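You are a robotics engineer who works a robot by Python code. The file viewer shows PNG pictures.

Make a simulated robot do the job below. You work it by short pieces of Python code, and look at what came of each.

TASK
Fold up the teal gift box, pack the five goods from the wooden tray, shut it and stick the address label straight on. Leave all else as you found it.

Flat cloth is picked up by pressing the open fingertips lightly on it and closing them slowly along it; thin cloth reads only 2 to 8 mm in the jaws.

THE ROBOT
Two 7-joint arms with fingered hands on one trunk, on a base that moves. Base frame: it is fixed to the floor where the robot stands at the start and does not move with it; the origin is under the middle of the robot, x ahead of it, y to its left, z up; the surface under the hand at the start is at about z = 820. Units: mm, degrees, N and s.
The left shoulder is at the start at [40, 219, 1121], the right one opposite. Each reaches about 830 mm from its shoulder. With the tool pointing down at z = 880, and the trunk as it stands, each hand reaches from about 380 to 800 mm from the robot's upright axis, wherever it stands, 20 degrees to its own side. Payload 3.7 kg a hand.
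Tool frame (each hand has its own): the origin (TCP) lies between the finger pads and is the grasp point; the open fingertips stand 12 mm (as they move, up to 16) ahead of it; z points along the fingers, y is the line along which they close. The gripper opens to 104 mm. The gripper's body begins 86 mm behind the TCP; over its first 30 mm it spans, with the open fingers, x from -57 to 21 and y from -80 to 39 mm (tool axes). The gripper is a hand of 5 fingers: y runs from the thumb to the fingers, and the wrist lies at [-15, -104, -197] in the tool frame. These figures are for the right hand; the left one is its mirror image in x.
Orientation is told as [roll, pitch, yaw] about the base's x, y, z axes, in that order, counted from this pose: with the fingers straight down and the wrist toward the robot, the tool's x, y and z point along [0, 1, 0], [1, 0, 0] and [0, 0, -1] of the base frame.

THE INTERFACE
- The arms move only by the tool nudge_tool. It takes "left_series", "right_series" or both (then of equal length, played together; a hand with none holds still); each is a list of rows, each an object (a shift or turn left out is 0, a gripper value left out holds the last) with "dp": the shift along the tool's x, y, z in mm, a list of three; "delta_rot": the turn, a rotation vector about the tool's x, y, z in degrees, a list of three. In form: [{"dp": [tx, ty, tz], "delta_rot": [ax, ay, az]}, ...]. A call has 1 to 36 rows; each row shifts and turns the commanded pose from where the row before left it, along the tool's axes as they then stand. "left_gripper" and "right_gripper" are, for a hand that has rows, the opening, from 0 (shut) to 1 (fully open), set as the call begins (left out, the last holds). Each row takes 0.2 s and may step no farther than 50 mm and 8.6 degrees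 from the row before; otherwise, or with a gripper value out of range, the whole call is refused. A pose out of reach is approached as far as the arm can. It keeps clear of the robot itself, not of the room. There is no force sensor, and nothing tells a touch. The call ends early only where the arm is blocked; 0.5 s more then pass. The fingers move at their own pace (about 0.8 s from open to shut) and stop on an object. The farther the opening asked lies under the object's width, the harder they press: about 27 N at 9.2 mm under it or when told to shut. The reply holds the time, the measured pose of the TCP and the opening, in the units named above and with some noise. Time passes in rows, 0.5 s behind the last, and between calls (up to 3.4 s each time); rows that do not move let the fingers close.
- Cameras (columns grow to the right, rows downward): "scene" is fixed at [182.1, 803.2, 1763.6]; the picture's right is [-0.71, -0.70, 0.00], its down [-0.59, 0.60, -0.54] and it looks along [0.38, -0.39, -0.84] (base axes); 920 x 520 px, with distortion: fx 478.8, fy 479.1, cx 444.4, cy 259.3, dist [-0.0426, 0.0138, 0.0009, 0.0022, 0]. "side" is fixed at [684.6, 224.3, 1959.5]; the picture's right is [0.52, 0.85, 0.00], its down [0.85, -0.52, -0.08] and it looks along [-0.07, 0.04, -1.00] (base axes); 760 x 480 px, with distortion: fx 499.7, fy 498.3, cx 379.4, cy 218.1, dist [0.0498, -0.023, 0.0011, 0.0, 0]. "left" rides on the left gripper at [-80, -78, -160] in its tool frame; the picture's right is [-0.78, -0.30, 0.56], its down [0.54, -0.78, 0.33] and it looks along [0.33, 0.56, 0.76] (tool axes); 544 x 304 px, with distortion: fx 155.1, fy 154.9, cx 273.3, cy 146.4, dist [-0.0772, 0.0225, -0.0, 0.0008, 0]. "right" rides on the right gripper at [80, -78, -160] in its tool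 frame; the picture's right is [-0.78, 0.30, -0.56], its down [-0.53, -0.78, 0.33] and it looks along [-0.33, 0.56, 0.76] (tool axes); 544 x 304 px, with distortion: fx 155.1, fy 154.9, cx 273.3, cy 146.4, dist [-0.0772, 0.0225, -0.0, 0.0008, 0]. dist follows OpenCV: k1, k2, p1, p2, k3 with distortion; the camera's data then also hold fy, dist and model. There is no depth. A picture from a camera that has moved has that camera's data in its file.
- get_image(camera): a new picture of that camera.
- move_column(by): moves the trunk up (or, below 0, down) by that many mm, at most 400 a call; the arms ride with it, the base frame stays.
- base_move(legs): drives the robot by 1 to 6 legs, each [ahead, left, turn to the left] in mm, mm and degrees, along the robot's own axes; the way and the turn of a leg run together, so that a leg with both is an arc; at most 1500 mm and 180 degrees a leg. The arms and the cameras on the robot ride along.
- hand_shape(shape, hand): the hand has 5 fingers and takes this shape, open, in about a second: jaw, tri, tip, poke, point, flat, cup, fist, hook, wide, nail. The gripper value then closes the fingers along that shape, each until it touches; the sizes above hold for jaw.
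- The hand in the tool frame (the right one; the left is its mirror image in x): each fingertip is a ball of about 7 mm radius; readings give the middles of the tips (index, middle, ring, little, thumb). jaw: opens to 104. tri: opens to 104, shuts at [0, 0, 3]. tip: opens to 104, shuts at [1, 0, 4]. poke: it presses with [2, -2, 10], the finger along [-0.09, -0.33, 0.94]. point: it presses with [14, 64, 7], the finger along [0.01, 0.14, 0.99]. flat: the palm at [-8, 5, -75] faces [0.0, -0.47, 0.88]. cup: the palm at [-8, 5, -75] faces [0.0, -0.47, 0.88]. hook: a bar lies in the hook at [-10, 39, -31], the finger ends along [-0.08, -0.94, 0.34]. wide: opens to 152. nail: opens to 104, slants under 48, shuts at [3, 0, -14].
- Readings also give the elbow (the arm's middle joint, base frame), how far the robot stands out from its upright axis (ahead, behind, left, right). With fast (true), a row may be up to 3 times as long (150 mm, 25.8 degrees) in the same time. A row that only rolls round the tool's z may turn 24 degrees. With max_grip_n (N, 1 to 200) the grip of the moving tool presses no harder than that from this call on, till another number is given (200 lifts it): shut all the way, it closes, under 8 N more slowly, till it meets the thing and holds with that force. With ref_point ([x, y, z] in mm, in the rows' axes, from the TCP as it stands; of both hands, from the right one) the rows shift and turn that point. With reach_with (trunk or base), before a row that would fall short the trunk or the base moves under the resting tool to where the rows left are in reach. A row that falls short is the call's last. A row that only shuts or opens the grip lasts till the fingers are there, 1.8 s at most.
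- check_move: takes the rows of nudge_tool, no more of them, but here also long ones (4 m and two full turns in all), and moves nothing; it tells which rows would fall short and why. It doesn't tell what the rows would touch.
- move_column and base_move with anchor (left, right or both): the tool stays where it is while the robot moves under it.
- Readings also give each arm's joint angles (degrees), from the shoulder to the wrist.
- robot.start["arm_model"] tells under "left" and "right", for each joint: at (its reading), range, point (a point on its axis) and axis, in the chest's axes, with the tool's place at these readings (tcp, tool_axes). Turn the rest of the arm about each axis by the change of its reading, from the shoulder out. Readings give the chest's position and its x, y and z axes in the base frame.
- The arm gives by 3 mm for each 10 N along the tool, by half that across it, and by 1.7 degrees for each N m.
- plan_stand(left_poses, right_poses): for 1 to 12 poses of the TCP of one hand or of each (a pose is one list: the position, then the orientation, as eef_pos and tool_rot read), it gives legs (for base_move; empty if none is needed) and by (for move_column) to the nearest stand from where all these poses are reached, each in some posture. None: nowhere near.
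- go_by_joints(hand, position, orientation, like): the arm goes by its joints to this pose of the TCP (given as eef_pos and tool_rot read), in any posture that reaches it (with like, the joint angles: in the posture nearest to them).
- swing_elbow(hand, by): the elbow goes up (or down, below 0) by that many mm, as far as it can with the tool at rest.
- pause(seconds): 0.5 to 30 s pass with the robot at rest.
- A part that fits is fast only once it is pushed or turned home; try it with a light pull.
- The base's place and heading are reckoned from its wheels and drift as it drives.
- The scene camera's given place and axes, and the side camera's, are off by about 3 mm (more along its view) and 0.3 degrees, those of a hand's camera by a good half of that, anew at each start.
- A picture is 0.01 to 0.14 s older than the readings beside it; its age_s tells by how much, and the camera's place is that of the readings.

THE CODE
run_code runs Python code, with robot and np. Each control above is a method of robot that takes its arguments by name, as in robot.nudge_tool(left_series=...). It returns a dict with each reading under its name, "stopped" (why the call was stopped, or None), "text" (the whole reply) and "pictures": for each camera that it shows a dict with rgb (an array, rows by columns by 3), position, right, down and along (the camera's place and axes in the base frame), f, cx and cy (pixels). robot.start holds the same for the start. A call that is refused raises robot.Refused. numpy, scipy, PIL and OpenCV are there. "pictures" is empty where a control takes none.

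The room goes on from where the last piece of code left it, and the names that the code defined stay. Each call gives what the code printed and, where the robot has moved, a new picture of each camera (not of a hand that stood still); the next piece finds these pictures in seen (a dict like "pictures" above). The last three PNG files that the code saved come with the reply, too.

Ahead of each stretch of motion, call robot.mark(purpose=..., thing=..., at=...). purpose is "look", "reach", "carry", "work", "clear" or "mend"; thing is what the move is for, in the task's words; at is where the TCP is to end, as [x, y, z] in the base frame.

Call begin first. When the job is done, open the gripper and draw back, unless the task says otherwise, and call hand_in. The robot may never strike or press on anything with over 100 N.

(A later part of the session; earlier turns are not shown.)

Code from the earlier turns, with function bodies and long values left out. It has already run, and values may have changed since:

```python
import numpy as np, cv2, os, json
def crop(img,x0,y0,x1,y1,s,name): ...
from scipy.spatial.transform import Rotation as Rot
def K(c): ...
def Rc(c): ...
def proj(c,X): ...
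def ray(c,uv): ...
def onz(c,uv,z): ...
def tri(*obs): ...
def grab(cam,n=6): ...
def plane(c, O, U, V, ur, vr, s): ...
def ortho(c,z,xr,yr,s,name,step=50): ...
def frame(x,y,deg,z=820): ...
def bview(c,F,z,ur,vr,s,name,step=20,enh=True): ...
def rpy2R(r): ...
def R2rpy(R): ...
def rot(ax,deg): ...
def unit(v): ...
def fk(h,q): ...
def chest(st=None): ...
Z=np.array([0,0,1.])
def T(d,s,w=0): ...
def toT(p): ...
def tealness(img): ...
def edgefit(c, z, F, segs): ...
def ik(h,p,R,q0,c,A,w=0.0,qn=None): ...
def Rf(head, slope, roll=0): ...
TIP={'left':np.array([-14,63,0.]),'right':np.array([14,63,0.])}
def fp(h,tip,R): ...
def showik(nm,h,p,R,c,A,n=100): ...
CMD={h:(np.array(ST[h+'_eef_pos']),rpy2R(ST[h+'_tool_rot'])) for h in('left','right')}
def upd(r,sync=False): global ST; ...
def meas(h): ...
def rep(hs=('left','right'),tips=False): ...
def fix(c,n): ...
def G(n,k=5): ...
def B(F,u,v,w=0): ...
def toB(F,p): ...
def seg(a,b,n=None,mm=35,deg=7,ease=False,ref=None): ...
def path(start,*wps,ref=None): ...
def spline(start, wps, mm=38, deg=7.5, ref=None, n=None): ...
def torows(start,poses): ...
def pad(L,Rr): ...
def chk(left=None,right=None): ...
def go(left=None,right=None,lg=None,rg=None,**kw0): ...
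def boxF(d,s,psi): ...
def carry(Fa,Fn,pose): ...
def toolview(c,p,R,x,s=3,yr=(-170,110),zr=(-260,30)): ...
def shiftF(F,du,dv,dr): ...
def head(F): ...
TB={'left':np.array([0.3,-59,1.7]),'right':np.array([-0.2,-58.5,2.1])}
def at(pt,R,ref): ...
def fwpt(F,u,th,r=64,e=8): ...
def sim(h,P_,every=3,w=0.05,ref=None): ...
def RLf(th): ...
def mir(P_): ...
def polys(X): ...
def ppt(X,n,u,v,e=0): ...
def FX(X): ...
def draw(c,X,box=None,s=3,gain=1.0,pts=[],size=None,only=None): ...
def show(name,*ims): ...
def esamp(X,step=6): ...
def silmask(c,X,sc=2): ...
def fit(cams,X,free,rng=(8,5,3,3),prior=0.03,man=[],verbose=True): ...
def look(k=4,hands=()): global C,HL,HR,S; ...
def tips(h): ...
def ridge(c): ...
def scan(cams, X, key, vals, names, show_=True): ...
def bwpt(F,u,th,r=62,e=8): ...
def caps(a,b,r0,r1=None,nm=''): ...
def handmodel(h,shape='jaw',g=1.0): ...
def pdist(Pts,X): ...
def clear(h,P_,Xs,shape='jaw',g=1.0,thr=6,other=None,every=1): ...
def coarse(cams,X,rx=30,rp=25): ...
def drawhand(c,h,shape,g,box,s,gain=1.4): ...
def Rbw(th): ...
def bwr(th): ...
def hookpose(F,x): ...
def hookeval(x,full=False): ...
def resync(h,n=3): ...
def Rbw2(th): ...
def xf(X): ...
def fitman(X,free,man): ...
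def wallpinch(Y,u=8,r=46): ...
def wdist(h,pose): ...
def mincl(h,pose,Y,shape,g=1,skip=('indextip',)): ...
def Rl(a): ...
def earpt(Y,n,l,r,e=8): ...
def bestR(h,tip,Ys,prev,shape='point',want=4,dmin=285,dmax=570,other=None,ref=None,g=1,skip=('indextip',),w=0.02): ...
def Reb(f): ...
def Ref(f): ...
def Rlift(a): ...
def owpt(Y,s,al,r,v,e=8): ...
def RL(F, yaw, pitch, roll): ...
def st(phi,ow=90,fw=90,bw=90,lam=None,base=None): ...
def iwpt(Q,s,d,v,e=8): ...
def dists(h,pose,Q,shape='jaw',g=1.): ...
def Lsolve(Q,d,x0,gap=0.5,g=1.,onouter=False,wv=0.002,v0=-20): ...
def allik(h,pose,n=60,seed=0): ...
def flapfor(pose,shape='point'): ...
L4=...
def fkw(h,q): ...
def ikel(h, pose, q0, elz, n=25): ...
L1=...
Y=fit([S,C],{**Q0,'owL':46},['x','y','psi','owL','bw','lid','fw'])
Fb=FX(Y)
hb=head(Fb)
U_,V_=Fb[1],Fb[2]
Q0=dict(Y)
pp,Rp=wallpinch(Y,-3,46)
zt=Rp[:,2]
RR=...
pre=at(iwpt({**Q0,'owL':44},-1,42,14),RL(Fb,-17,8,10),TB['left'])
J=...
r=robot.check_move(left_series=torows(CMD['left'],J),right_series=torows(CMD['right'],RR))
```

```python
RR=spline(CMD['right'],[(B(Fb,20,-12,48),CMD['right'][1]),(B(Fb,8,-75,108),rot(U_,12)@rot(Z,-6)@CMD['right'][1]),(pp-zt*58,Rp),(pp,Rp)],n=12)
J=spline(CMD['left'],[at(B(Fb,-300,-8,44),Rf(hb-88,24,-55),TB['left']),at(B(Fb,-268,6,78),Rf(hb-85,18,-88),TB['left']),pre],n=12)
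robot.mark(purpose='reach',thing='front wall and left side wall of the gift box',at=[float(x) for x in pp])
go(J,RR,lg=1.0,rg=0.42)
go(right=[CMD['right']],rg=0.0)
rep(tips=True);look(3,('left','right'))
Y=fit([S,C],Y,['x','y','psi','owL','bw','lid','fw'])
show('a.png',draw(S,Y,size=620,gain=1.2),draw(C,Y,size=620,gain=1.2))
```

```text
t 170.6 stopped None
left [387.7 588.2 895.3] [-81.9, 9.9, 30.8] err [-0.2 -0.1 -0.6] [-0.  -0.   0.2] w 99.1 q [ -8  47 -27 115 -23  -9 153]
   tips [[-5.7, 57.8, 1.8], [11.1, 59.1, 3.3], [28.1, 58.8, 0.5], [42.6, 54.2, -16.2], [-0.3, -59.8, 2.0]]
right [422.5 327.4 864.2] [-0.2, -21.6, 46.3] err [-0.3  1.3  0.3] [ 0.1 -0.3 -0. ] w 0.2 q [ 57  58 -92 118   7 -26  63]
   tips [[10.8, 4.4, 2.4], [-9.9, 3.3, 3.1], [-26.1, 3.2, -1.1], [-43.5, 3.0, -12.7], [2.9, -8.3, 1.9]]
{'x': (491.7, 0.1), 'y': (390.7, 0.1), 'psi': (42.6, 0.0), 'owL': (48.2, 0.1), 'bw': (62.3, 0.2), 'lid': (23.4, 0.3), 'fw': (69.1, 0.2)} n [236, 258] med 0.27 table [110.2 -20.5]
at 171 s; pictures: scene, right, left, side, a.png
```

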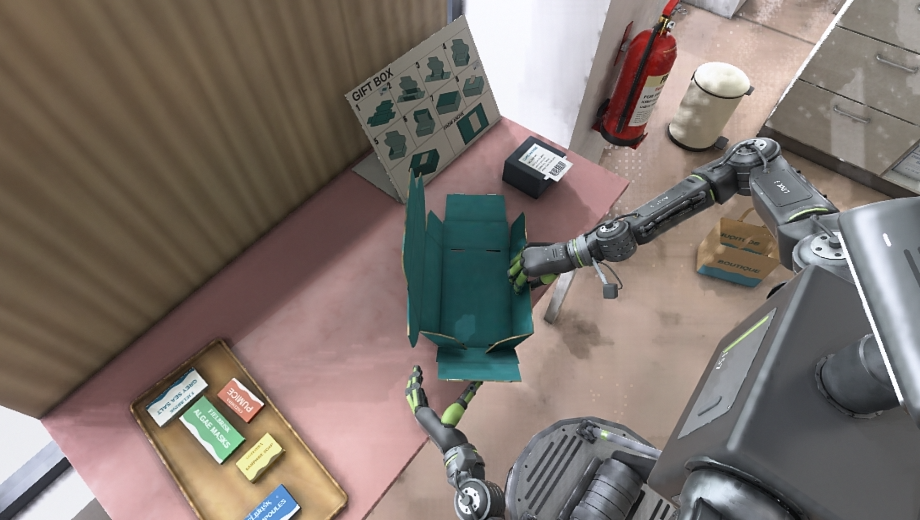

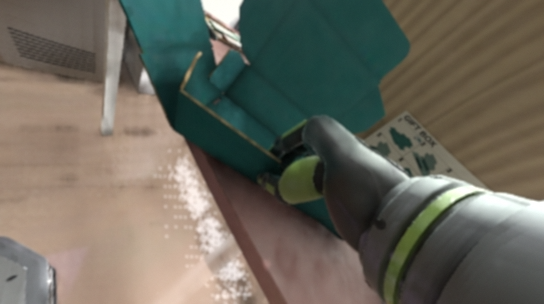

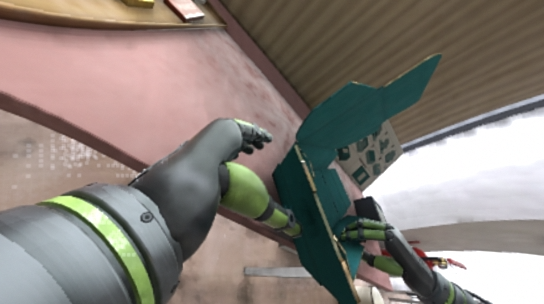

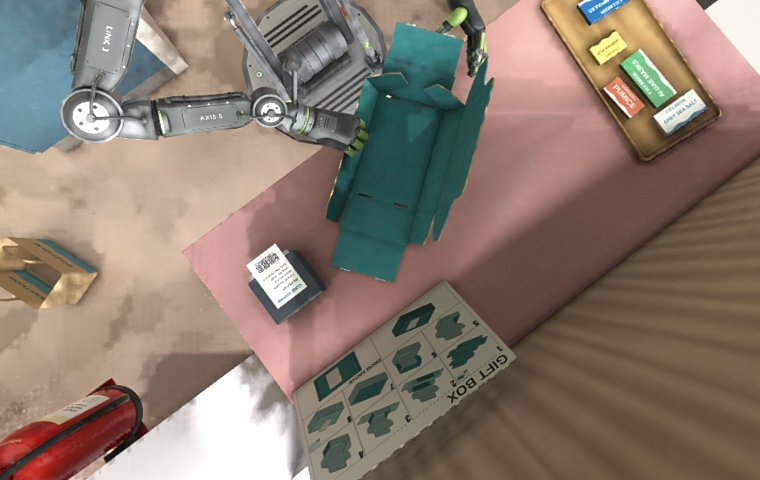

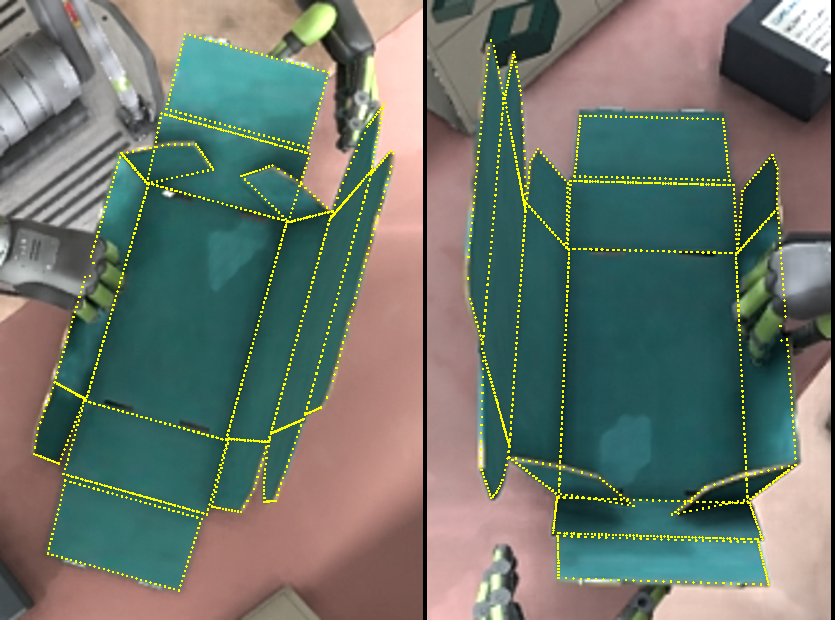

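```python
Fb=FX(Y);hb=head(Fb);U_,V_=Fb[1],Fb[2];Q0=dict(Y)
AL,nmL=handmodel('left','jaw',1.);fingL=np.isin(nmL,['indextip','middletip','ringtip','index','middle','ring','littletip','little'])
def gapbw(pose,Q):
    W=pose[0]+AL[:,:3]@pose[1].T;Rb,tb_=xf(Q)['bw'];q=(W-tb_)@Rb;dd=-q[:,2]-1-AL[:,3];ins=fingL&(q[:,0]>-125)&(q[:,1]<162)
    if not ins.any():ins=nmL=='middletip'
    i=np.where(ins,dd,99).argmin();return dd[i],nmL[i],np.round([q[i,0],q[i,1]-78])
def Lpose(Q,d,ang,gap=0.,e=8,pt=None):
    R=RL(FX(Q),*ang);v=0.
    for _ in range(5):
        P_=at(iwpt(Q,-1,d,v,e) if pt is None else B(FX(Q),pt[0],v,pt[1]),R,TB['left']);v+=gap-gapbw(P_,Q)[0]
    return P_
def wp(Q,u=-3,r=46): return wallpinch(Q,u,r)
# the pinch as it stands, carried round the front hinge
H0=B(Fb,0,-78,1);P0=CMD['right']
def Rup(a): Rr=rot(U_,-(a-Q0['fw']));return (H0+Rr@(P0[0]-H0),Rr@P0[1])
print(np.round(toB(Fb,Rup(90)[0]),1),np.round(np.array([U_,V_,Z])@Rup(90)[1],2))
LL=[];RR=[];Qs=[]
v0=toB(Fb,CMD['left'][0]+CMD['left'][1]@TB['left'])[1]
QB=st(0,90,69,62.3,base=Q0);QB['lid']=23.4
PB=Lpose(QB,40,(-20,5,24),gap=2);vB=toB(Fb,PB[0]+PB[1]@TB['left'])[1];print('v0,vB',v0,vB,gapbw(PB,QB))
for t in np.linspace(0,1,9)[1:]:
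    al=44+46*t;Q={**QB,'owL':max(al,48),'feL':min(88,max(70,al+3)),'beL':min(88,max(72,al+3))}
    LL.append(at(iwpt({**Q,'owL':al},-1,42-2*t,v0+(vB-v0)*min(1,1.5*t)),RL(Fb,-14-6*t,8-3*t,10+14*t),TB['left']));RR.append(P0);Qs.append(Q)
for t in np.linspace(0,1,7)[1:]:
    bw=62.3+27.7*t;fw=69+21*t;Q=st(0,90,fw,bw,base=Q0);Q['lid']=min(23.4,93-bw+(90-bw)*0.9)
    LL.append(Lpose(Q,40,(-20,5,24+2*t),gap=2*(1-t)));RR.append(Rup(fw));Qs.append(Q)
for i in range(0,len(LL),1):print(i,np.round(toB(Fb,LL[i][0]+LL[i][1]@TB['left'])),gapbw(LL[i],Qs[i]))
clear('left',LL,Qs,'jaw',1,thr=5,other=(RR,'jaw',0))
sim('left',LL,every=4,w=0)
```

```text
[  0.9 -78.1  46.9] [[-1.   -0.06 -0.02]
 [-0.06  1.    0.01]
 [ 0.02  0.01 -1.  ]]
v0,vB 0.019430344734854922 27.84114186489073 (np.float64(4.595404622282137), np.str_('ringtip'), array([-107.,   69.]))
0 [-214.    5.   95.] (np.float64(-2.5273184595501696), np.str_('middletip'), array([-187.,   70.]))
1 [-204.   10.  103.] (np.float64(-1.4054900421846153), np.str_('middletip'), array([-176.,   76.]))
2 [-194.   16.  110.] (np.float64(0.08697364489423975), np.str_('middletip'), array([-165.,   81.]))
3 [-182.   21.  117.] (np.float64(1.981359931278945), np.str_('middletip'), array([-152.,   85.]))
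4 [-170.   26.  122.] (np.float64(4.303800423958933), np.str_('middletip'), array([-140.,   88.]))
5 [-158.   28.  125.] (np.float64(3.9958806203695385), np.str_('middletip'), array([-126.,   89.]))
6 [-145.   28.  128.] (np.float64(5.931971533296325), np.str_('ringtip'), array([-120.,   72.]))
7 [-132.   28.  129.] (np.float64(4.595404622282137), np.str_('ringtip'), array([-107.,   69.]))
8 [-133.   20.  129.] (np.float64(1.6658918031757644), np.str_('middletip'), array([-99.,  80.]))
9 [-133.   14.  129.] (np.float64(1.3332432300100532), np.str_('middletip'), array([-100.,   76.]))
10 [-133.    8.  129.] (np.float64(0.999994240806581), np.str_('ringtip'), array([-107.,   57.]))
11 [-132.    4.  129.] (np.float64(0.6666665656487201), np.str_('ringtip'), array([-107.,   55.]))
12 [-132.   -1.  129.] (np.float64(0.33333333341730054), np.str_('ringtip'), array([-108.,   53.]))
13 [-132.   -5.  129.] (np.float64(2.4868995751603507e-14), np.str_('ringtip'), array([-108.,   52.]))
l 0 thumbtip-iwL -0
l 1 thumbtip-iwL -0
l 2 thumbtip-iwL -0
l 3 thumbtip-iwL -0
l 4 thumbtip-iwL -0
l 5 thumbtip-iwL -0
l 6 middletip-bw 4; middletip-lid 4; middletip-sfL 4; thumbtip-iwL -0
l 7 middletip-bw 2; middletip-lid 2; thumbtip-iwL -0
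l 8 middletip-bw 2; middletip-lid 2; thumbtip-iwL -0
l 9 middletip-bw 1; middletip-lid 3; thumbtip-iwL -0
l 10 ringtip-bw 1; littletip-beL 4; thumbtip-iwL -0
l 11 ringtip-bw 1; littletip-beL 3; thumbtip-iwL -0
l 12 ringtip-bw 0; littletip-beL 2; littletip-owL 3; thumbtip-iwL -0
l 13 ringtip-bw 0; littletip-beL 0; littletip-owL -2; thumbtip-iwL -0
0 [ -2  50 -32 114 -19 -10 154] 0.0 elbow [-363.  492.  173.] pt [ 38. 179.  83.]
4 [ 19  53 -50 110  -4 -14 156] 0.0 elbow [-292.  499.  197.] pt [ 81. 153. 103.]
8 [ 30  49 -60 107   4 -16 156] 0.0 elbow [-251.  486.  202.] pt [ 98. 117. 105.]
12 [ 28  49 -59 111   3 -20 157] 0.0 elbow [-259.  483.  195.] pt [ 80. 104. 104.]
13 [ 27  49 -59 111   3 -21 157] 0.0 elbow [-260.  483.  193.] pt [ 77. 102. 104.]
at 171 s; pictures: none, as the robot has not moved
```

```python
LL=[];RR=[];Qs=[]
PB=Lpose(QB,40,(-23,3,23),gap=4);vB=toB(Fb,PB[0]+PB[1]@TB['left'])[1];print(vB)
for t in np.linspace(0,1,9)[1:]:
    al=44+45*t;Q={**QB,'owL':max(al,48),'feL':min(88,max(70,al+3)),'beL':min(88,max(72,al+3))}
    LL.append(at(iwpt({**Q,'owL':al},-1,42-2*t,v0+(vB-v0)*min(1,1.5*t)),RL(Fb,-14-9*t,8-5*t,10+13*t),TB['left']));RR.append(P0);Qs.append(Q)
for t in np.linspace(0,1,7)[1:]:
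    bw=62.3+27.7*t;fw=69+21*t;Q=st(0,89,fw,bw,base=Q0);Q['lid']=min(23.4,93-bw+(90-bw)*0.9)
    LL.append(Lpose(Q,40,(-23,3,23-2*t),gap=2*(1-t)));RR.append(Rup(fw));Qs.append(Q)
clear('left',LL[6:],Qs[6:],'jaw',1,thr=2)
robot.mark(purpose='work',thing='left side wall, front and back walls of the gift box',at=[float(x) for x in LL[-1][0]])
go(LL,RR)
rep(tips=True);look(3,('left','right'))
Y=fit([S,C],Qs[-1],['x','y','psi','owL','bw','lid','fw'])
show('a.png',draw(S,Y,size=620,gain=1.2),draw(C,Y,size=620,gain=1.2))
```

```text
29.29182697822439
l 0 thumbtip-iwL -0
l 1 middletip-bw 1; middletip-lid 1; thumbtip-iwL -0
l 2 middletip-bw 2; middletip-lid 2; thumbtip-iwL -0
l 3 middletip-bw 1; middletip-lid 2; thumbtip-iwL -0
l 4 ringtip-bw 1; middletip-lid 2; thumbtip-iwL -0
l 5 ringtip-bw 1; thumbtip-iwL -0
l 6 ringtip-bw 0; thumbtip-iwL -0
l 7 ringtip-bw 0; thumbtip-iwL -0
t 173.8 stopped None
left [447.5 508.  927.4] [-86.5, 20.6, 21.4] err [ 1.9  2.5 -0.7] [ 0.4 -0.2  0.5] w 96.7 q [ 23  47 -53 109   3 -14 149]
   tips [[-5.7, 57.8, 1.8], [11.1, 59.1, 3.3], [27.2, 64.2, -1.3], [42.4, 54.6, -18.4], [-0.3, -59.8, 2.0]]
right [433.4 335.9 866.4] [1.2, -0.2, 45.9] err [-1.4 -1.3 -0.5] [-0.3  0.1 -0.1] w 0.2 q [  82   47 -108  111   50  -39   44]
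   tips [[6.9, 4.9, 2.5], [-11.6, 2.8, 2.5], [-26.8, 0.4, -1.6], [-41.2, 1.9, -12.5], [0.9, -8.4, 2.6]]
{'x': (498.0, 0.2), 'y': (378.0, 0.2), 'psi': (37.2, 0.1), 'owL': (91.0, 0.1), 'bw': (68.6, 0.8), 'lid': (9.8, 2.6), 'fw': (91.2, 0.2)} n [81, 168] med 0.32 table [115.2 -33.8]
at 175 s; pictures: scene, right, left, side, a.png
```

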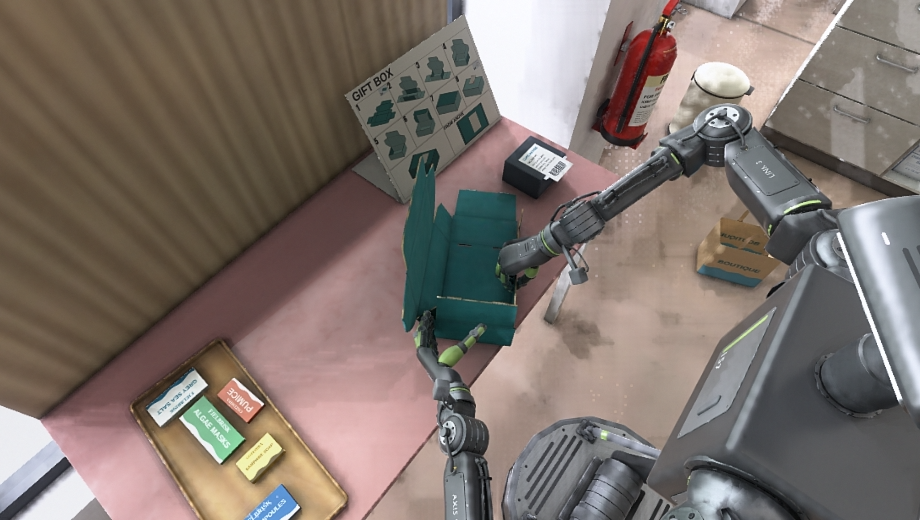

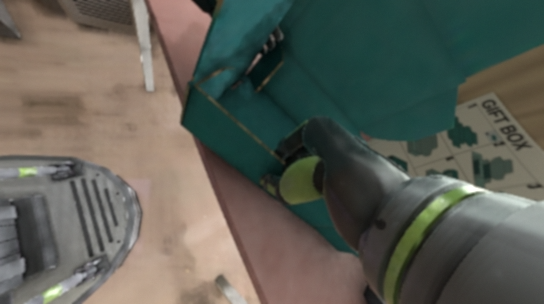

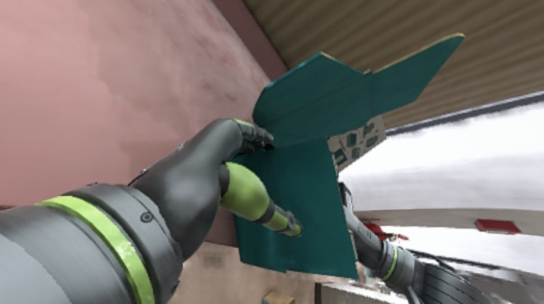

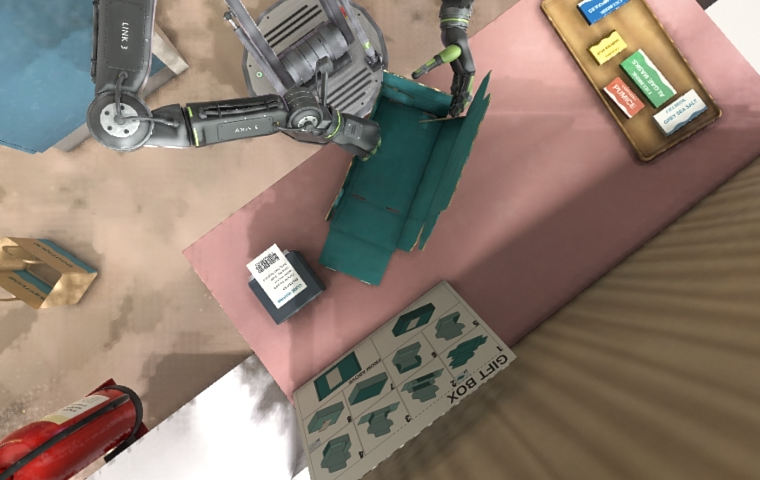

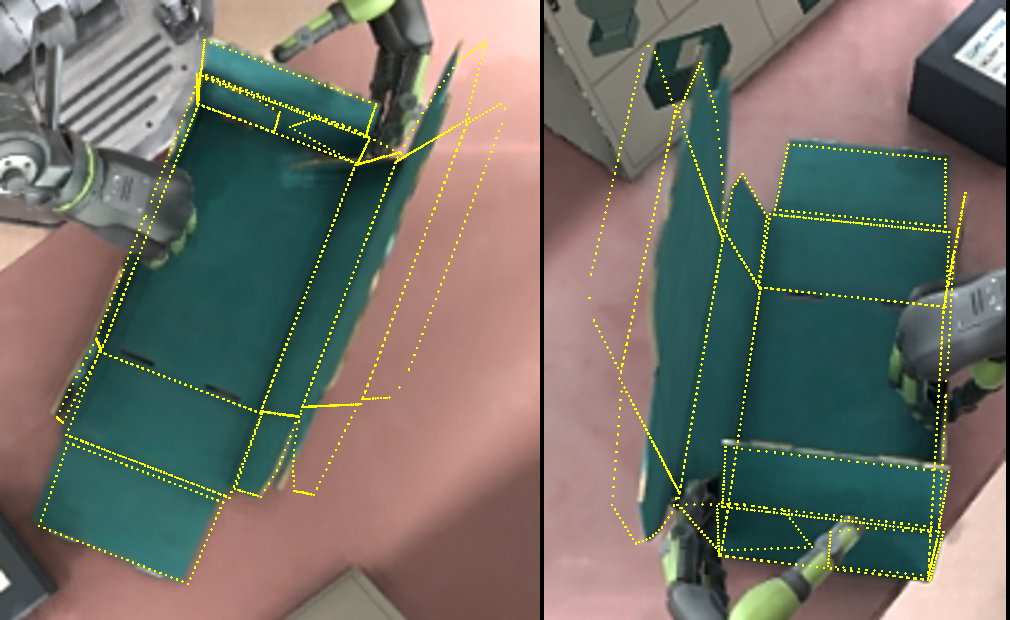

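```python
Y.update(lid=24,beL=120,feL=89)
Y=fit([S,C],Y,['x','y','psi','owL','bw','lid','fw'],rng=(6,4,3,3))
Y['beL']=scan([S,HR],Y,'beL',np.arange(85,145,2),['beL'])
Fb=FX(Y);hb=head(Fb);U_,V_=Fb[1],Fb[2]
print([np.round(toB(Fb,t)) for t in tips('left')]);print(np.round(toB(Fb,meas('right')[0])))
tp=tips('left')
show('a.png',draw(S,Y,box=[370,40,510,170],size=620,gain=1.5,pts=tp),draw(C,Y,box=[390,280,530,390],size=620,gain=1.6,pts=tp))
show('b.png',draw(HL,Y,box=[200,40,400,290],size=750,gain=1.6,pts=tp),draw(HR,Y,box=[170,0,370,200],size=750,gain=1.6,pts=tp))
```

```text
{'x': (496.9, 0.2), 'y': (377.3, 0.2), 'psi': (36.7, 0.0), 'owL': (91.0, 0.1), 'bw': (59.3, 0.4), 'lid': (33.7, 0.5), 'fw': (92.9, 0.2)} n [146, 195] med 0.42 table [114.  -34.4]
beL 117 per cam [np.int64(115), np.int64(119)]
[array([-117.,   92.,   92.]), array([-118.,   87.,   76.]), array([-124.,   88.,   59.]), array([-145.,   79.,   50.]), array([-147.,  -16.,  129.])]
[ -5. -76.  46.]
at 175 s; pictures: a.png, b.png
```

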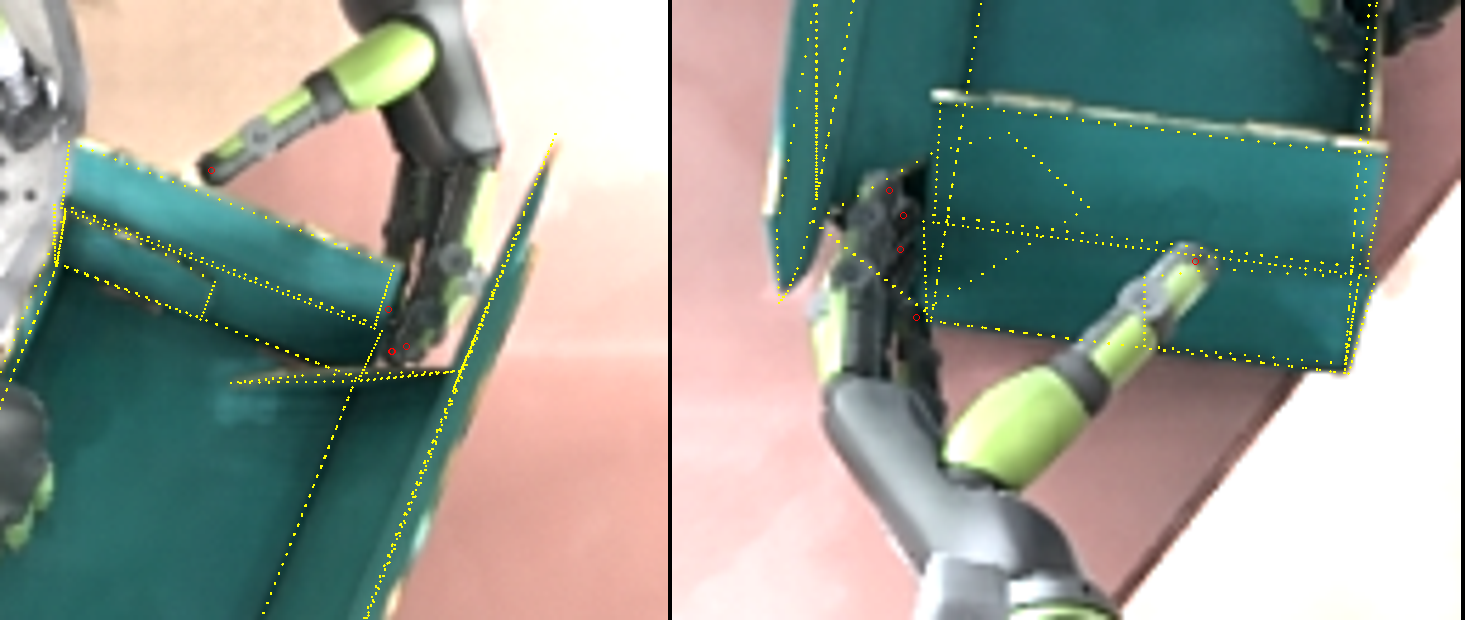

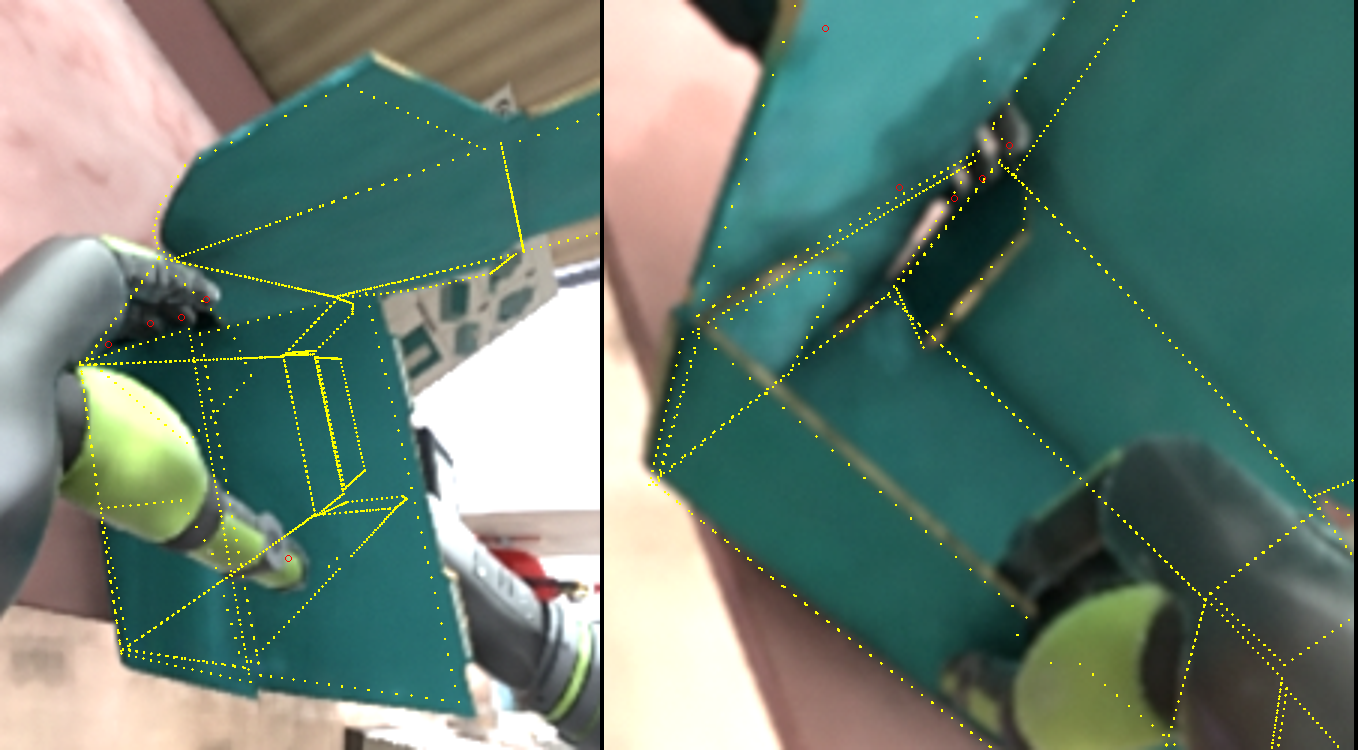

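```python
Y2=fit([S,C,HL,HR],Y,['x','y','psi','owL','bw','lid','fw','tu','tv','z'],rng=(8,6,4,3,3))
show('a.png',draw(S,Y2,size=620,gain=1.3),draw(C,Y2,size=620,gain=1.3))
show('b.png',draw(HL,Y2,box=[200,20,480,290],size=650,gain=1.6,pts=tp),draw(HR,Y2,box=[130,0,470,270],size=650,gain=1.6,pts=tp))
```

```text
{'x': (496.8, 0.2), 'y': (378.0, 0.1), 'psi': (36.5, 0.0), 'owL': (91.8, 0.1), 'bw': (59.5, 0.3), 'lid': (33.6, 0.4), 'fw': (92.0, 0.2), 'tu': (-1.3, 0.1), 'tv': (-1.1, 0.1), 'z': (1.7, 0.2)} n [271, 218, 58, 107] med 0.42 table [114.  -33.7]
at 175 s; pictures: a.png, b.png
```

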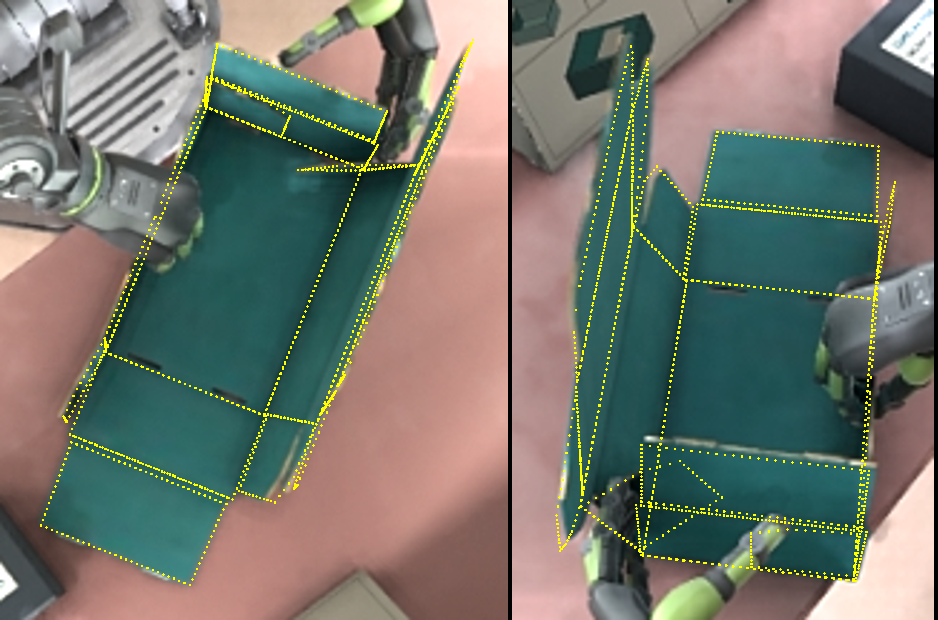

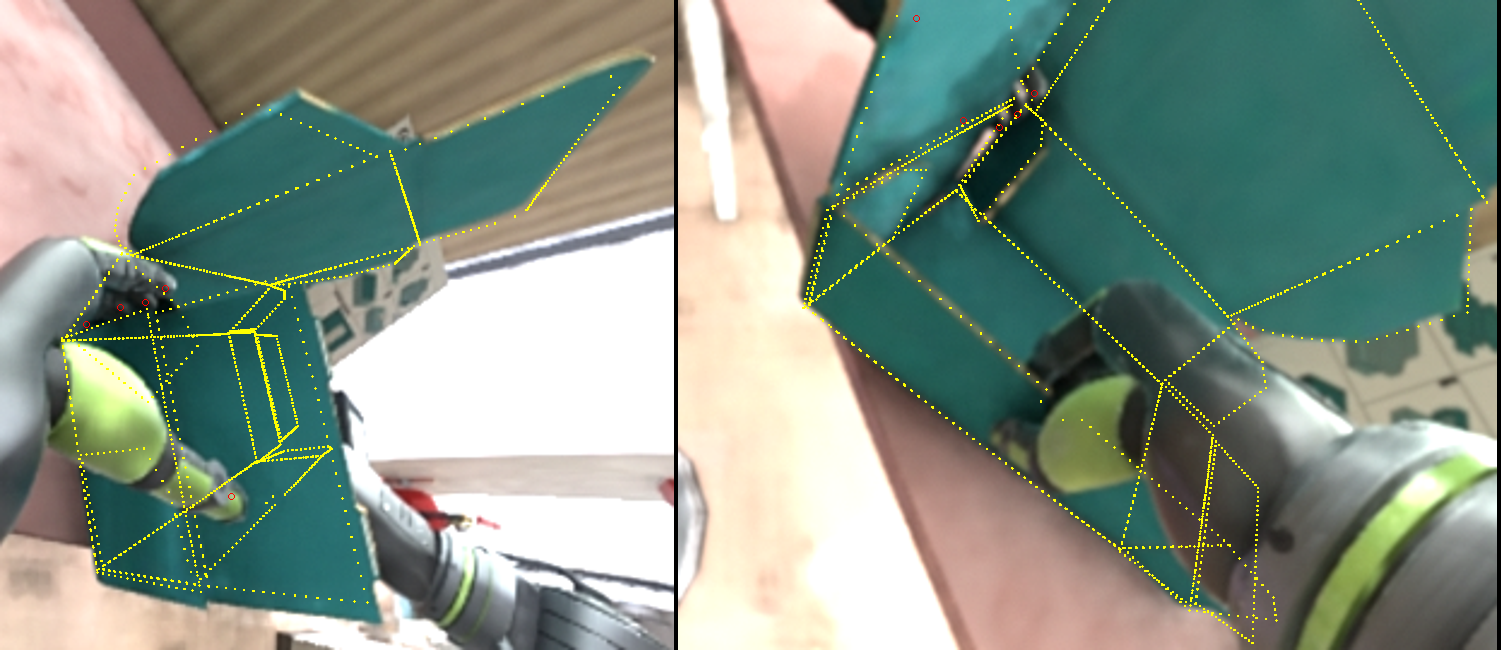

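```python
Y.update(bw=62,lid=25,owL=90,fw=91,beL=89,tu=0,tv=0,z=0)
Fb=FX(Y);hb=head(Fb);U_,V_=Fb[1],Fb[2]
tbL=TB['left']
print(np.round(toB(Fb,CMD['left'][0]+CMD['left'][1]@tbL)))
W1=at(B(Fb,-134,-14,112),RL(Fb,7,3,21),tbL)
W2=at(B(Fb,-134,30,103),RL(Fb,5,3,21),tbL)
W3=at(B(Fb,-134,44,103),RL(Fb,-28,3,21),tbL)
LL=spline(CMD['left'],[W1,W2],mm=14,deg=5,ref=tbL)
for P_ in LL+[W3]:print([tuple(np.round(toB(Fb,P_[0]+P_[1]@np.array(t))).astype(int).tolist()) for t in([-6,58,2],[11,59,3],[28,59,0],[42.5,55,-17],tbL)])
clear('left',LL+seg(W2,W3,ref=tbL),Y,'jaw',1,thr=7)
sim('left',LL+seg(W2,W3,ref=tbL),every=3,w=0)
```

```text
[-147.  -18.  129.]
[(-121, 89, 89), (-122, 84, 73), (-127, 79, 57), (-146, 74, 46), (-144, -20, 125)]
[(-127, 90, 86), (-128, 85, 70), (-132, 80, 54), (-151, 73, 43), (-141, -20, 122)]
[(-133, 92, 83), (-134, 87, 67), (-138, 81, 51), (-156, 73, 40), (-139, -19, 119)]
[(-140, 94, 80), (-140, 89, 64), (-144, 83, 48), (-161, 73, 37), (-137, -18, 116)]
[(-147, 96, 77), (-146, 91, 61), (-149, 84, 45), (-166, 74, 34), (-135, -15, 113)]
[(-147, 104, 73), (-146, 98, 57), (-149, 92, 41), (-166, 81, 30), (-133, -7, 109)]
[(-146, 116, 71), (-145, 111, 54), (-148, 104, 39), (-165, 94, 27), (-133, 5, 107)]
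[(-145, 128, 69), (-145, 123, 52), (-148, 117, 37), (-165, 106, 26), (-133, 18, 105)]
[(-145, 141, 67), (-145, 136, 51), (-148, 129, 35), (-165, 119, 24), (-134, 30, 103)]
[(-83, 143, 67), (-85, 139, 51), (-92, 135, 35), (-111, 135, 24), (-134, 44, 103)]
l 0 middle-beL -6; ringtip-owL -6; middle-brL 5
l 1 indextip-beL -5; middletip-owL -2
l 2 indextip-beL 1; middletip-owL 2; thumbtip-iwL 6
l 3 thumbtip-iwL 4
l 4 thumbtip-iwL 2
l 5 thumbtip-iwL -0
l 6 thumbtip-iwL -0
l 7 thumbtip-iwL 0
l 8 thumbtip-iwL 1
l 9 thumbtip-iwL 1
l 10 thumbtip-iwL 1
l 11 thumbtip-beL 6; thumbtip-iwL 1
l 12 thumbtip-beL 6; thumbtip-iwL 1
l 13 thumbtip-beL 6; thenar-sfL 2; thumbtip-iwL 1
0 [ 17  43 -48 111  -1 -18 149] 0.0 elbow [-287.  463.  161.] pt [ 75.  99. 105.]
3 [  4  31 -37 115 -16 -30 150] 0.0 elbow [-335.  412.  113.] pt [ 74. 105.  95.]
6 [  3  27 -34 111 -20 -31 151] 0.0 elbow [-338.  392.  102.] pt [ 93. 117.  86.]
9 [ 12  35 -40 104  -9 -21 151] 0.0 elbow [-297.  428.  130.] pt [120. 127.  82.]
12 [ 40  45 -69  90  10   2 150] 0.0 elbow [-213.  468.  210.] pt [134. 114.  82.]
13 [ 50  45 -81  84  12  11 153] 0.0 elbow [-185.  466.  236.] pt [138. 109.  82.]
at 175 s; pictures: none, as the robot has not moved
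```

```python
P0=CMD['right']
def turnF(F,c,a,sh=np.zeros(3)):
    Rr=rot(Z,a);O=c+Rr@(F[0]-c)+sh;O[2]=820;return (O,Rr@F[1],Rr@F[2])
LL2=[];RR=[]
for i,P_ in enumerate(LL):
    a=7*max(0,(i-3)/(len(LL)-4));Fn=turnF(Fb,np.r_[P0[0][:2],820],a)
    LL2.append(carry(Fb,Fn,P_));RR.append(carry(Fb,Fn,P0))
robot.mark(purpose='mend',thing='back wall of the gift box',at=[float(x) for x in LL2[-1][0]])
go(LL2,RR)
rep(tips=True);look(3,('left','right'))
Y.update(x=Fn[0][0],y=Fn[0][1],psi=head(Fn))
Y=coarse([S,C],Y,6,4)
Y=fit([S,C],Y,['x','y','psi','owL','bw','lid','fw'])
Fb=FX(Y);hb=head(Fb);U_,V_=Fb[1],Fb[2];tp=tips('left');print([np.round(toB(Fb,t)) for t in tp],np.round(toB(Fb,meas('right')[0])))
show('a.png',draw(S,Y,size=620,gain=1.3,pts=tp),draw(C,Y,size=620,gain=1.3,pts=tp))
```

```text
t 177.6 stopped None
left [454.4 545.4 901.7] [-86.8, 21.3, 49.5] err [-0.5 -0.  -0.6] [-0.3  0.2 -0.4] w 94.9 q [ -3  21 -27 113 -23 -32 147]
   tips [[-5.7, 57.8, 1.8], [10.7, 60.1, 4.1], [28.2, 58.8, -0.4], [43.2, 54.5, -18.8], [1.4, -59.1, 1.5]]
right [435.3 336.9 867.6] [1.4, -0.8, 52.8] err [ 0.5 -0.3  0.7] [ 0.3 -0.1 -0.2] w 0.2 q [  85   46 -111  109   59  -33   32]
   tips [[5.9, 7.8, 3.9], [-12.0, 2.3, 1.3], [-27.0, -2.3, -1.8], [-41.2, 1.9, -12.5], [0.8, -7.6, 1.3]]
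{'x': (503.1, 0.2), 'y': (378.6, 0.1), 'psi': (33.6, 0.0), 'owL': (72.4, 0.9), 'bw': (55.1, 0.2), 'lid': (23.6, 0.3), 'fw': (105.4, 0.9)} n [200, 230] med 0.35 table [120.3 -33.8]
[array([-179.,  106.,   66.]), array([-177.,  103.,   50.]), array([-180.,   94.,   34.]), array([-196.,   80.,   23.]), array([-149.,   -1.,  102.])] [ -3. -80.  48.]
at 179 s; pictures: scene, right, left, side, a.png
```

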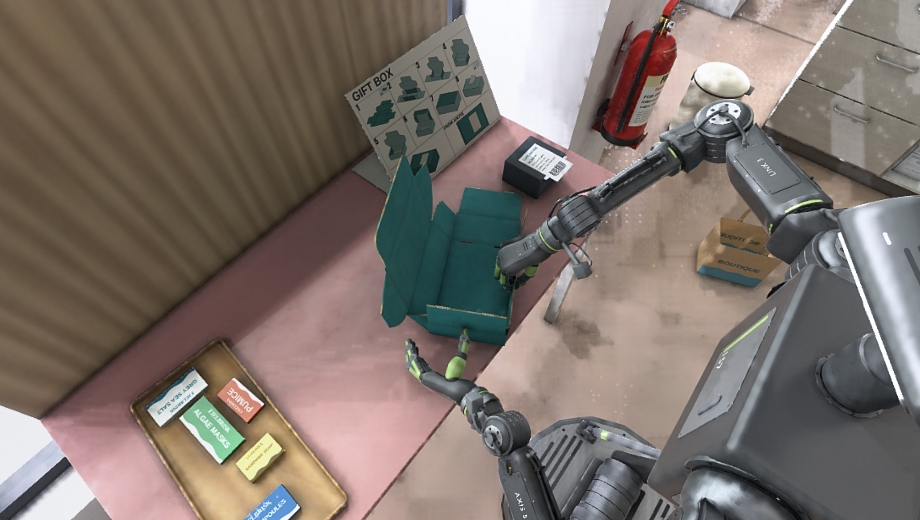

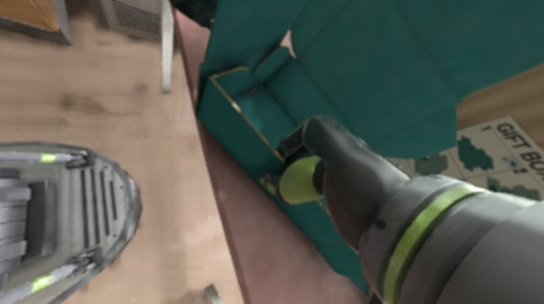

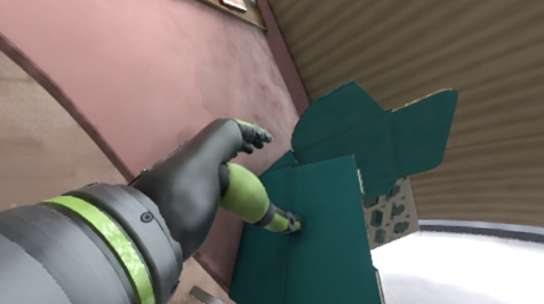

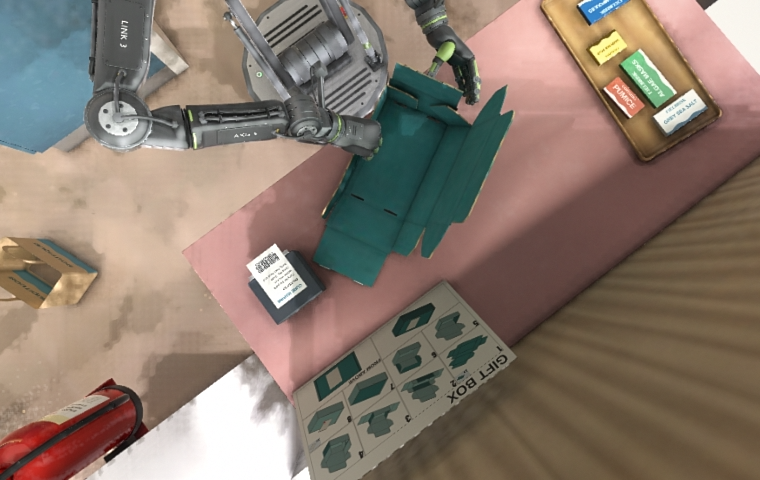

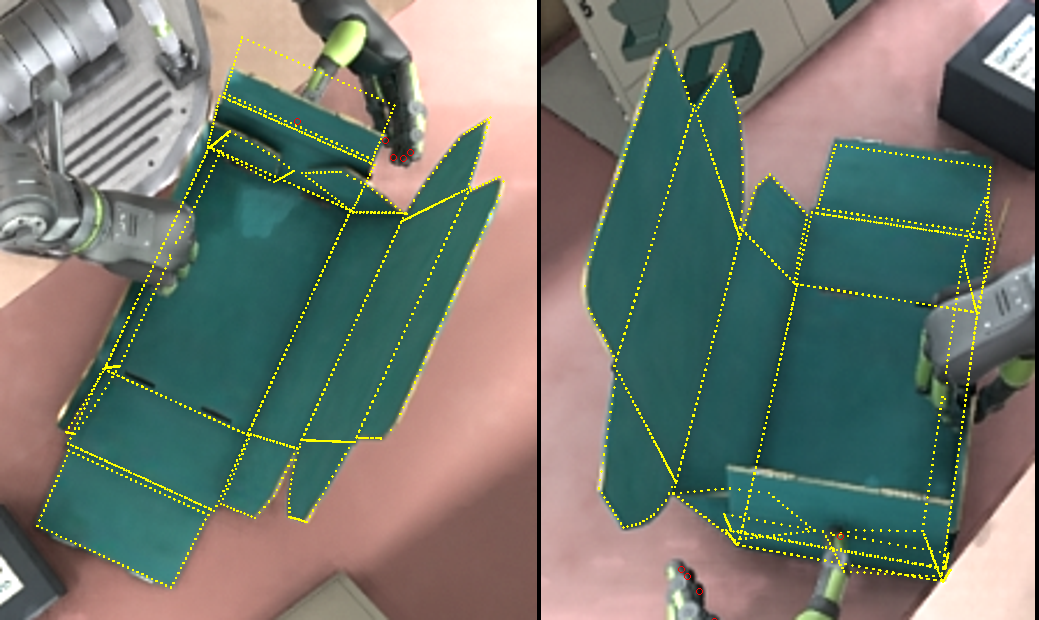

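```python
Y.update(owL=82,fw=88,feL=82,beL=82)
Y=fit([S,C],Y,['x','y','psi','owL','bw','lid','fw','feR','owR'],rng=(5,4,3,3))
Fb=FX(Y);hb=head(Fb);U_,V_=Fb[1],Fb[2];tp=tips('left');print([np.round(toB(Fb,t)) for t in tp],np.round(toB(Fb,meas('right')[0])))
print('thumb gap',pdist(np.array(tp[-1:]),Y)['iwL']-7)
show('a.png',draw(S,Y,size=620,gain=1.3,pts=tp),draw(C,Y,size=620,gain=1.3,pts=tp))
TPS=([-6,58,2],[11,59,3],[28,59,0],[42.5,55,-17],tbL)
def ptips(F,P_):print([tuple(np.round(toB(F,P_[0]+P_[1]@np.array(t))).astype(int).tolist()) for t in TPS])
W1=at(B(Fb,-147,32,102),RL(Fb,6,3,20),tbL)
W2=at(B(Fb,-144,46,101),RL(Fb,-30,0,21),tbL)
LL=spline(CMD['left'],[W1,W2],mm=16,deg=6,ref=tbL)
for P_ in LL:ptips(Fb,P_)
clear('left',LL,Y,'jaw',1,thr=9)
sim('left',LL,every=1,w=0)
print(np.round(polys(Y)['iwR']))
```

```text
{'x': (503.2, 0.1), 'y': (378.9, 0.1), 'psi': (33.5, 0.0), 'owL': (83.8, 0.1), 'bw': (55.5, 0.2), 'lid': (23.2, 0.3), 'fw': (88.8, 0.2), 'feR': (-0.6, 0.6), 'owR': (1.9, 0.2)} n [248, 279] med 0.26 table [120.5 -33.5]
[array([-179.,  106.,   66.]), array([-177.,  102.,   50.]), array([-180.,   94.,   34.]), array([-196.,   80.,   23.]), array([-149.,   -2.,  102.])] [ -3. -80.  48.]
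thumb gap [5.52889917]
[(-173, 122, 67), (-172, 117, 51), (-174, 110, 35), (-190, 98, 24), (-148, 13, 103)]
[(-166, 137, 68), (-165, 132, 51), (-168, 125, 35), (-184, 114, 24), (-147, 26, 102)]
[(-155, 146, 68), (-154, 141, 51), (-157, 135, 35), (-175, 125, 24), (-147, 34, 102)]
[(-143, 149, 67), (-143, 144, 50), (-146, 139, 35), (-164, 131, 23), (-146, 38, 102)]
[(-131, 151, 66), (-131, 146, 50), (-136, 141, 34), (-154, 135, 22), (-145, 41, 101)]
[(-120, 152, 66), (-120, 147, 49), (-125, 142, 34), (-144, 137, 22), (-145, 43, 101)]
[(-109, 150, 65), (-109, 145, 49), (-115, 141, 33), (-134, 138, 21), (-144, 45, 101)]
[(-98, 147, 65), (-99, 142, 49), (-105, 138, 33), (-124, 137, 21), (-144, 46, 101)]
[(-88, 142, 65), (-90, 137, 49), (-95, 134, 33), (-115, 134, 21), (-144, 46, 101)]
l 0 thumbtip-iwL 4
l 1 thumbtip-iwL 3
l 2 thumbtip-iwL 3
l 3 thumbtip-iwL 2
l 4 thumbtip-iwL 1; little-table 9
l 5 thumbtip-beL 8; thumbtip-brL 9; thumbtip-iwL 1; little-table 8
l 6 thumbtip-beL 7; thumbtip-brL 8; thumbtip-iwL 0; little-table 7
l 7 thumbtip-beL 6; thumbtip-brL 8; thumbtip-iwL 0; little-table 6
l 8 thumbtip-beL 6; thumbtip-brL 8; thumbtip-iwL 0; little-table 6
0 [  1  25 -28 110 -18 -29 147] 0.0 elbow [-349.  380.   96.] pt [104. 141.  82.]
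1 [  5  29 -31 106 -13 -25 146] 0.0 elbow [-328.  399.  108.] pt [118. 144.  82.]
2 [ 11  34 -35 102  -6 -20 146] 0.0 elbow [-304.  422.  125.] pt [128. 143.  82.]
3 [ 17  38 -42  98   0 -14 146] 0.0 elbow [-281.  440.  145.] pt [135. 139.  81.]
4 [ 25  41 -50  94   6  -7 146] 0.0 elbow [-256.  454.  168.] pt [140. 135.  81.]
5 [ 33  44 -61  89  11   1 147] 0.0 elbow [-231.  463.  192.] pt [144. 131.  81.]
6 [ 42  45 -71  84  13   9 150] 0.0 elbow [-206.  464.  215.] pt [147. 126.  80.]
7 [ 49  44 -81  79  13  17 154] 0.0 elbow [-184.  460.  232.] pt [149. 120.  80.]
8 [ 55  41 -87  73  12  25 158] 0.0 elbow [-166.  450.  244.] pt [149. 115.  80.]
[[558. 160. 824.]
 [604.  95. 827.]
 [725. 175. 827.]
 [683. 243. 824.]]
at 179 s; pictures: a.png
```

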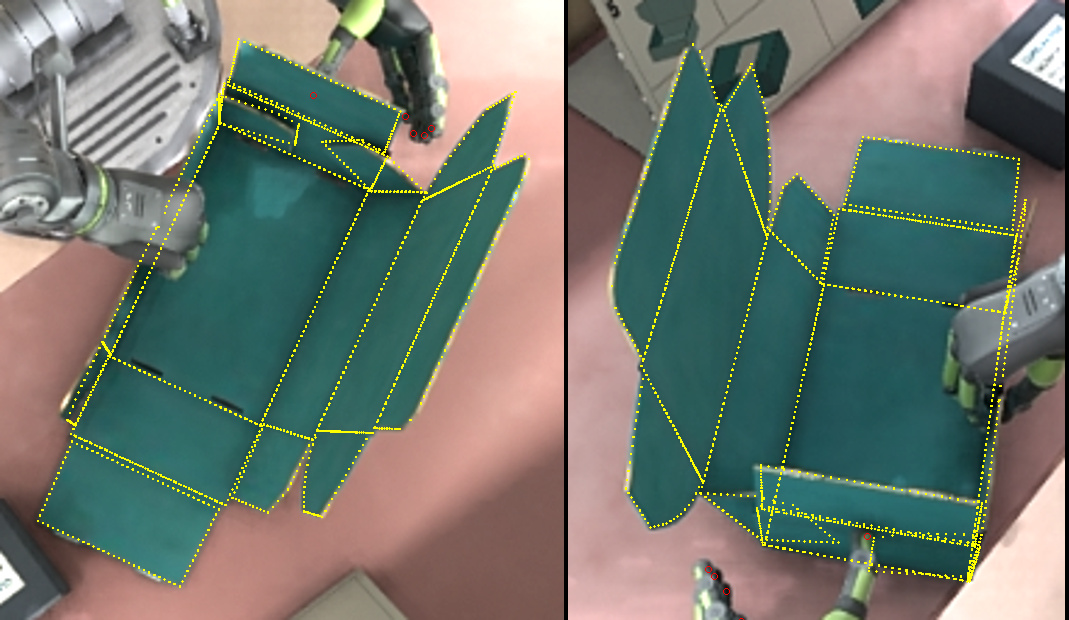

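```python
Y3=fit([S,C,HL,HR],Y,['owL','brL'],rng=(5,4,3,3));print('thumb gap',pdist(np.array(tp[-1:]),Y3)['iwL']-7)
W1=at(B(Fb,-148,32,104),RL(Fb,6,3,20),tbL)
W2=at(B(Fb,-146,45,105),RL(Fb,-28,0,21),tbL)
LL=spline(CMD['left'],[W1,W2],mm=18,deg=6.5,ref=tbL)
r=robot.check_move(left_series=torows(CMD['left'],LL));print(r['text'][:120])
assert 'every row' in r['text']
robot.mark(purpose='mend',thing='back wall of the gift box',at=[float(x) for x in LL[-1][0]])
go(LL)
rep(tips=True);look(3,('left','right'))
Y=fit([S,C],Y,['x','y','psi','owL','bw','lid','fw'])
Fb=FX(Y);hb=head(Fb);U_,V_=Fb[1],Fb[2];tp=tips('left');print([np.round(toB(Fb,t)) for t in tp],np.round(toB(Fb,meas('right')[0])))
show('a.png',draw(S,Y,size=620,gain=1.3,pts=tp),draw(C,Y,size=620,gain=1.3,pts=tp))
```

```text
{'owL': (79.4, 0.3), 'brL': (8.2, 0.5)} n [251, 282, 117, 145] med 0.4 table [120.5 -33.5]
thumb gap [0.77204119]
every row is in reach
left fingertips at the last pose, as now bent (base frame): [[572.0, 536.0, 889.0], [567.0, 533.0,
t 183.8 stopped None
left [514.8 533.4 903.9] [-90.1, 21.1, 5.8] err [-0.1  1.  -0.2] [-0.1  0.1  0.3] w 91.5 q [ 53  43 -85  77  14  21 155]
   tips [[-5.7, 57.8, 1.8], [10.7, 60.1, 4.1], [28.2, 58.8, -0.4], [43.6, 55.3, -18.0], [-1.2, -55.3, 1.4]]
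right [435.2 337.3 867.5] [1.4, -0.8, 52.8] err [0.4 0.1 0.6] [ 0.3 -0.1 -0.2] w 0.2 q [  85   46 -111  109   58  -33   32]
   tips [[3.6, 6.9, 4.0], [-9.5, 3.0, 3.1], [-26.1, -2.6, -2.4], [-41.2, 1.9, -12.5], [0.4, -7.2, 2.0]]
{'x': (504.1, 0.1), 'y': (378.9, 0.1), 'psi': (33.7, 0.0), 'owL': (86.3, 0.1), 'bw': (55.7, 0.2), 'lid': (22.8, 0.3), 'fw': (88.6, 0.2)} n [236, 260] med 0.25 table [121.3 -33.5]
[array([-95., 143.,  68.]), array([-95., 139.,  52.]), array([-102.,  134.,   36.]), array([-122.,  135.,   23.]), array([-145.,   49.,  105.])] [ -4. -80.  48.]
at 185 s; pictures: scene, left, side, a.png
```

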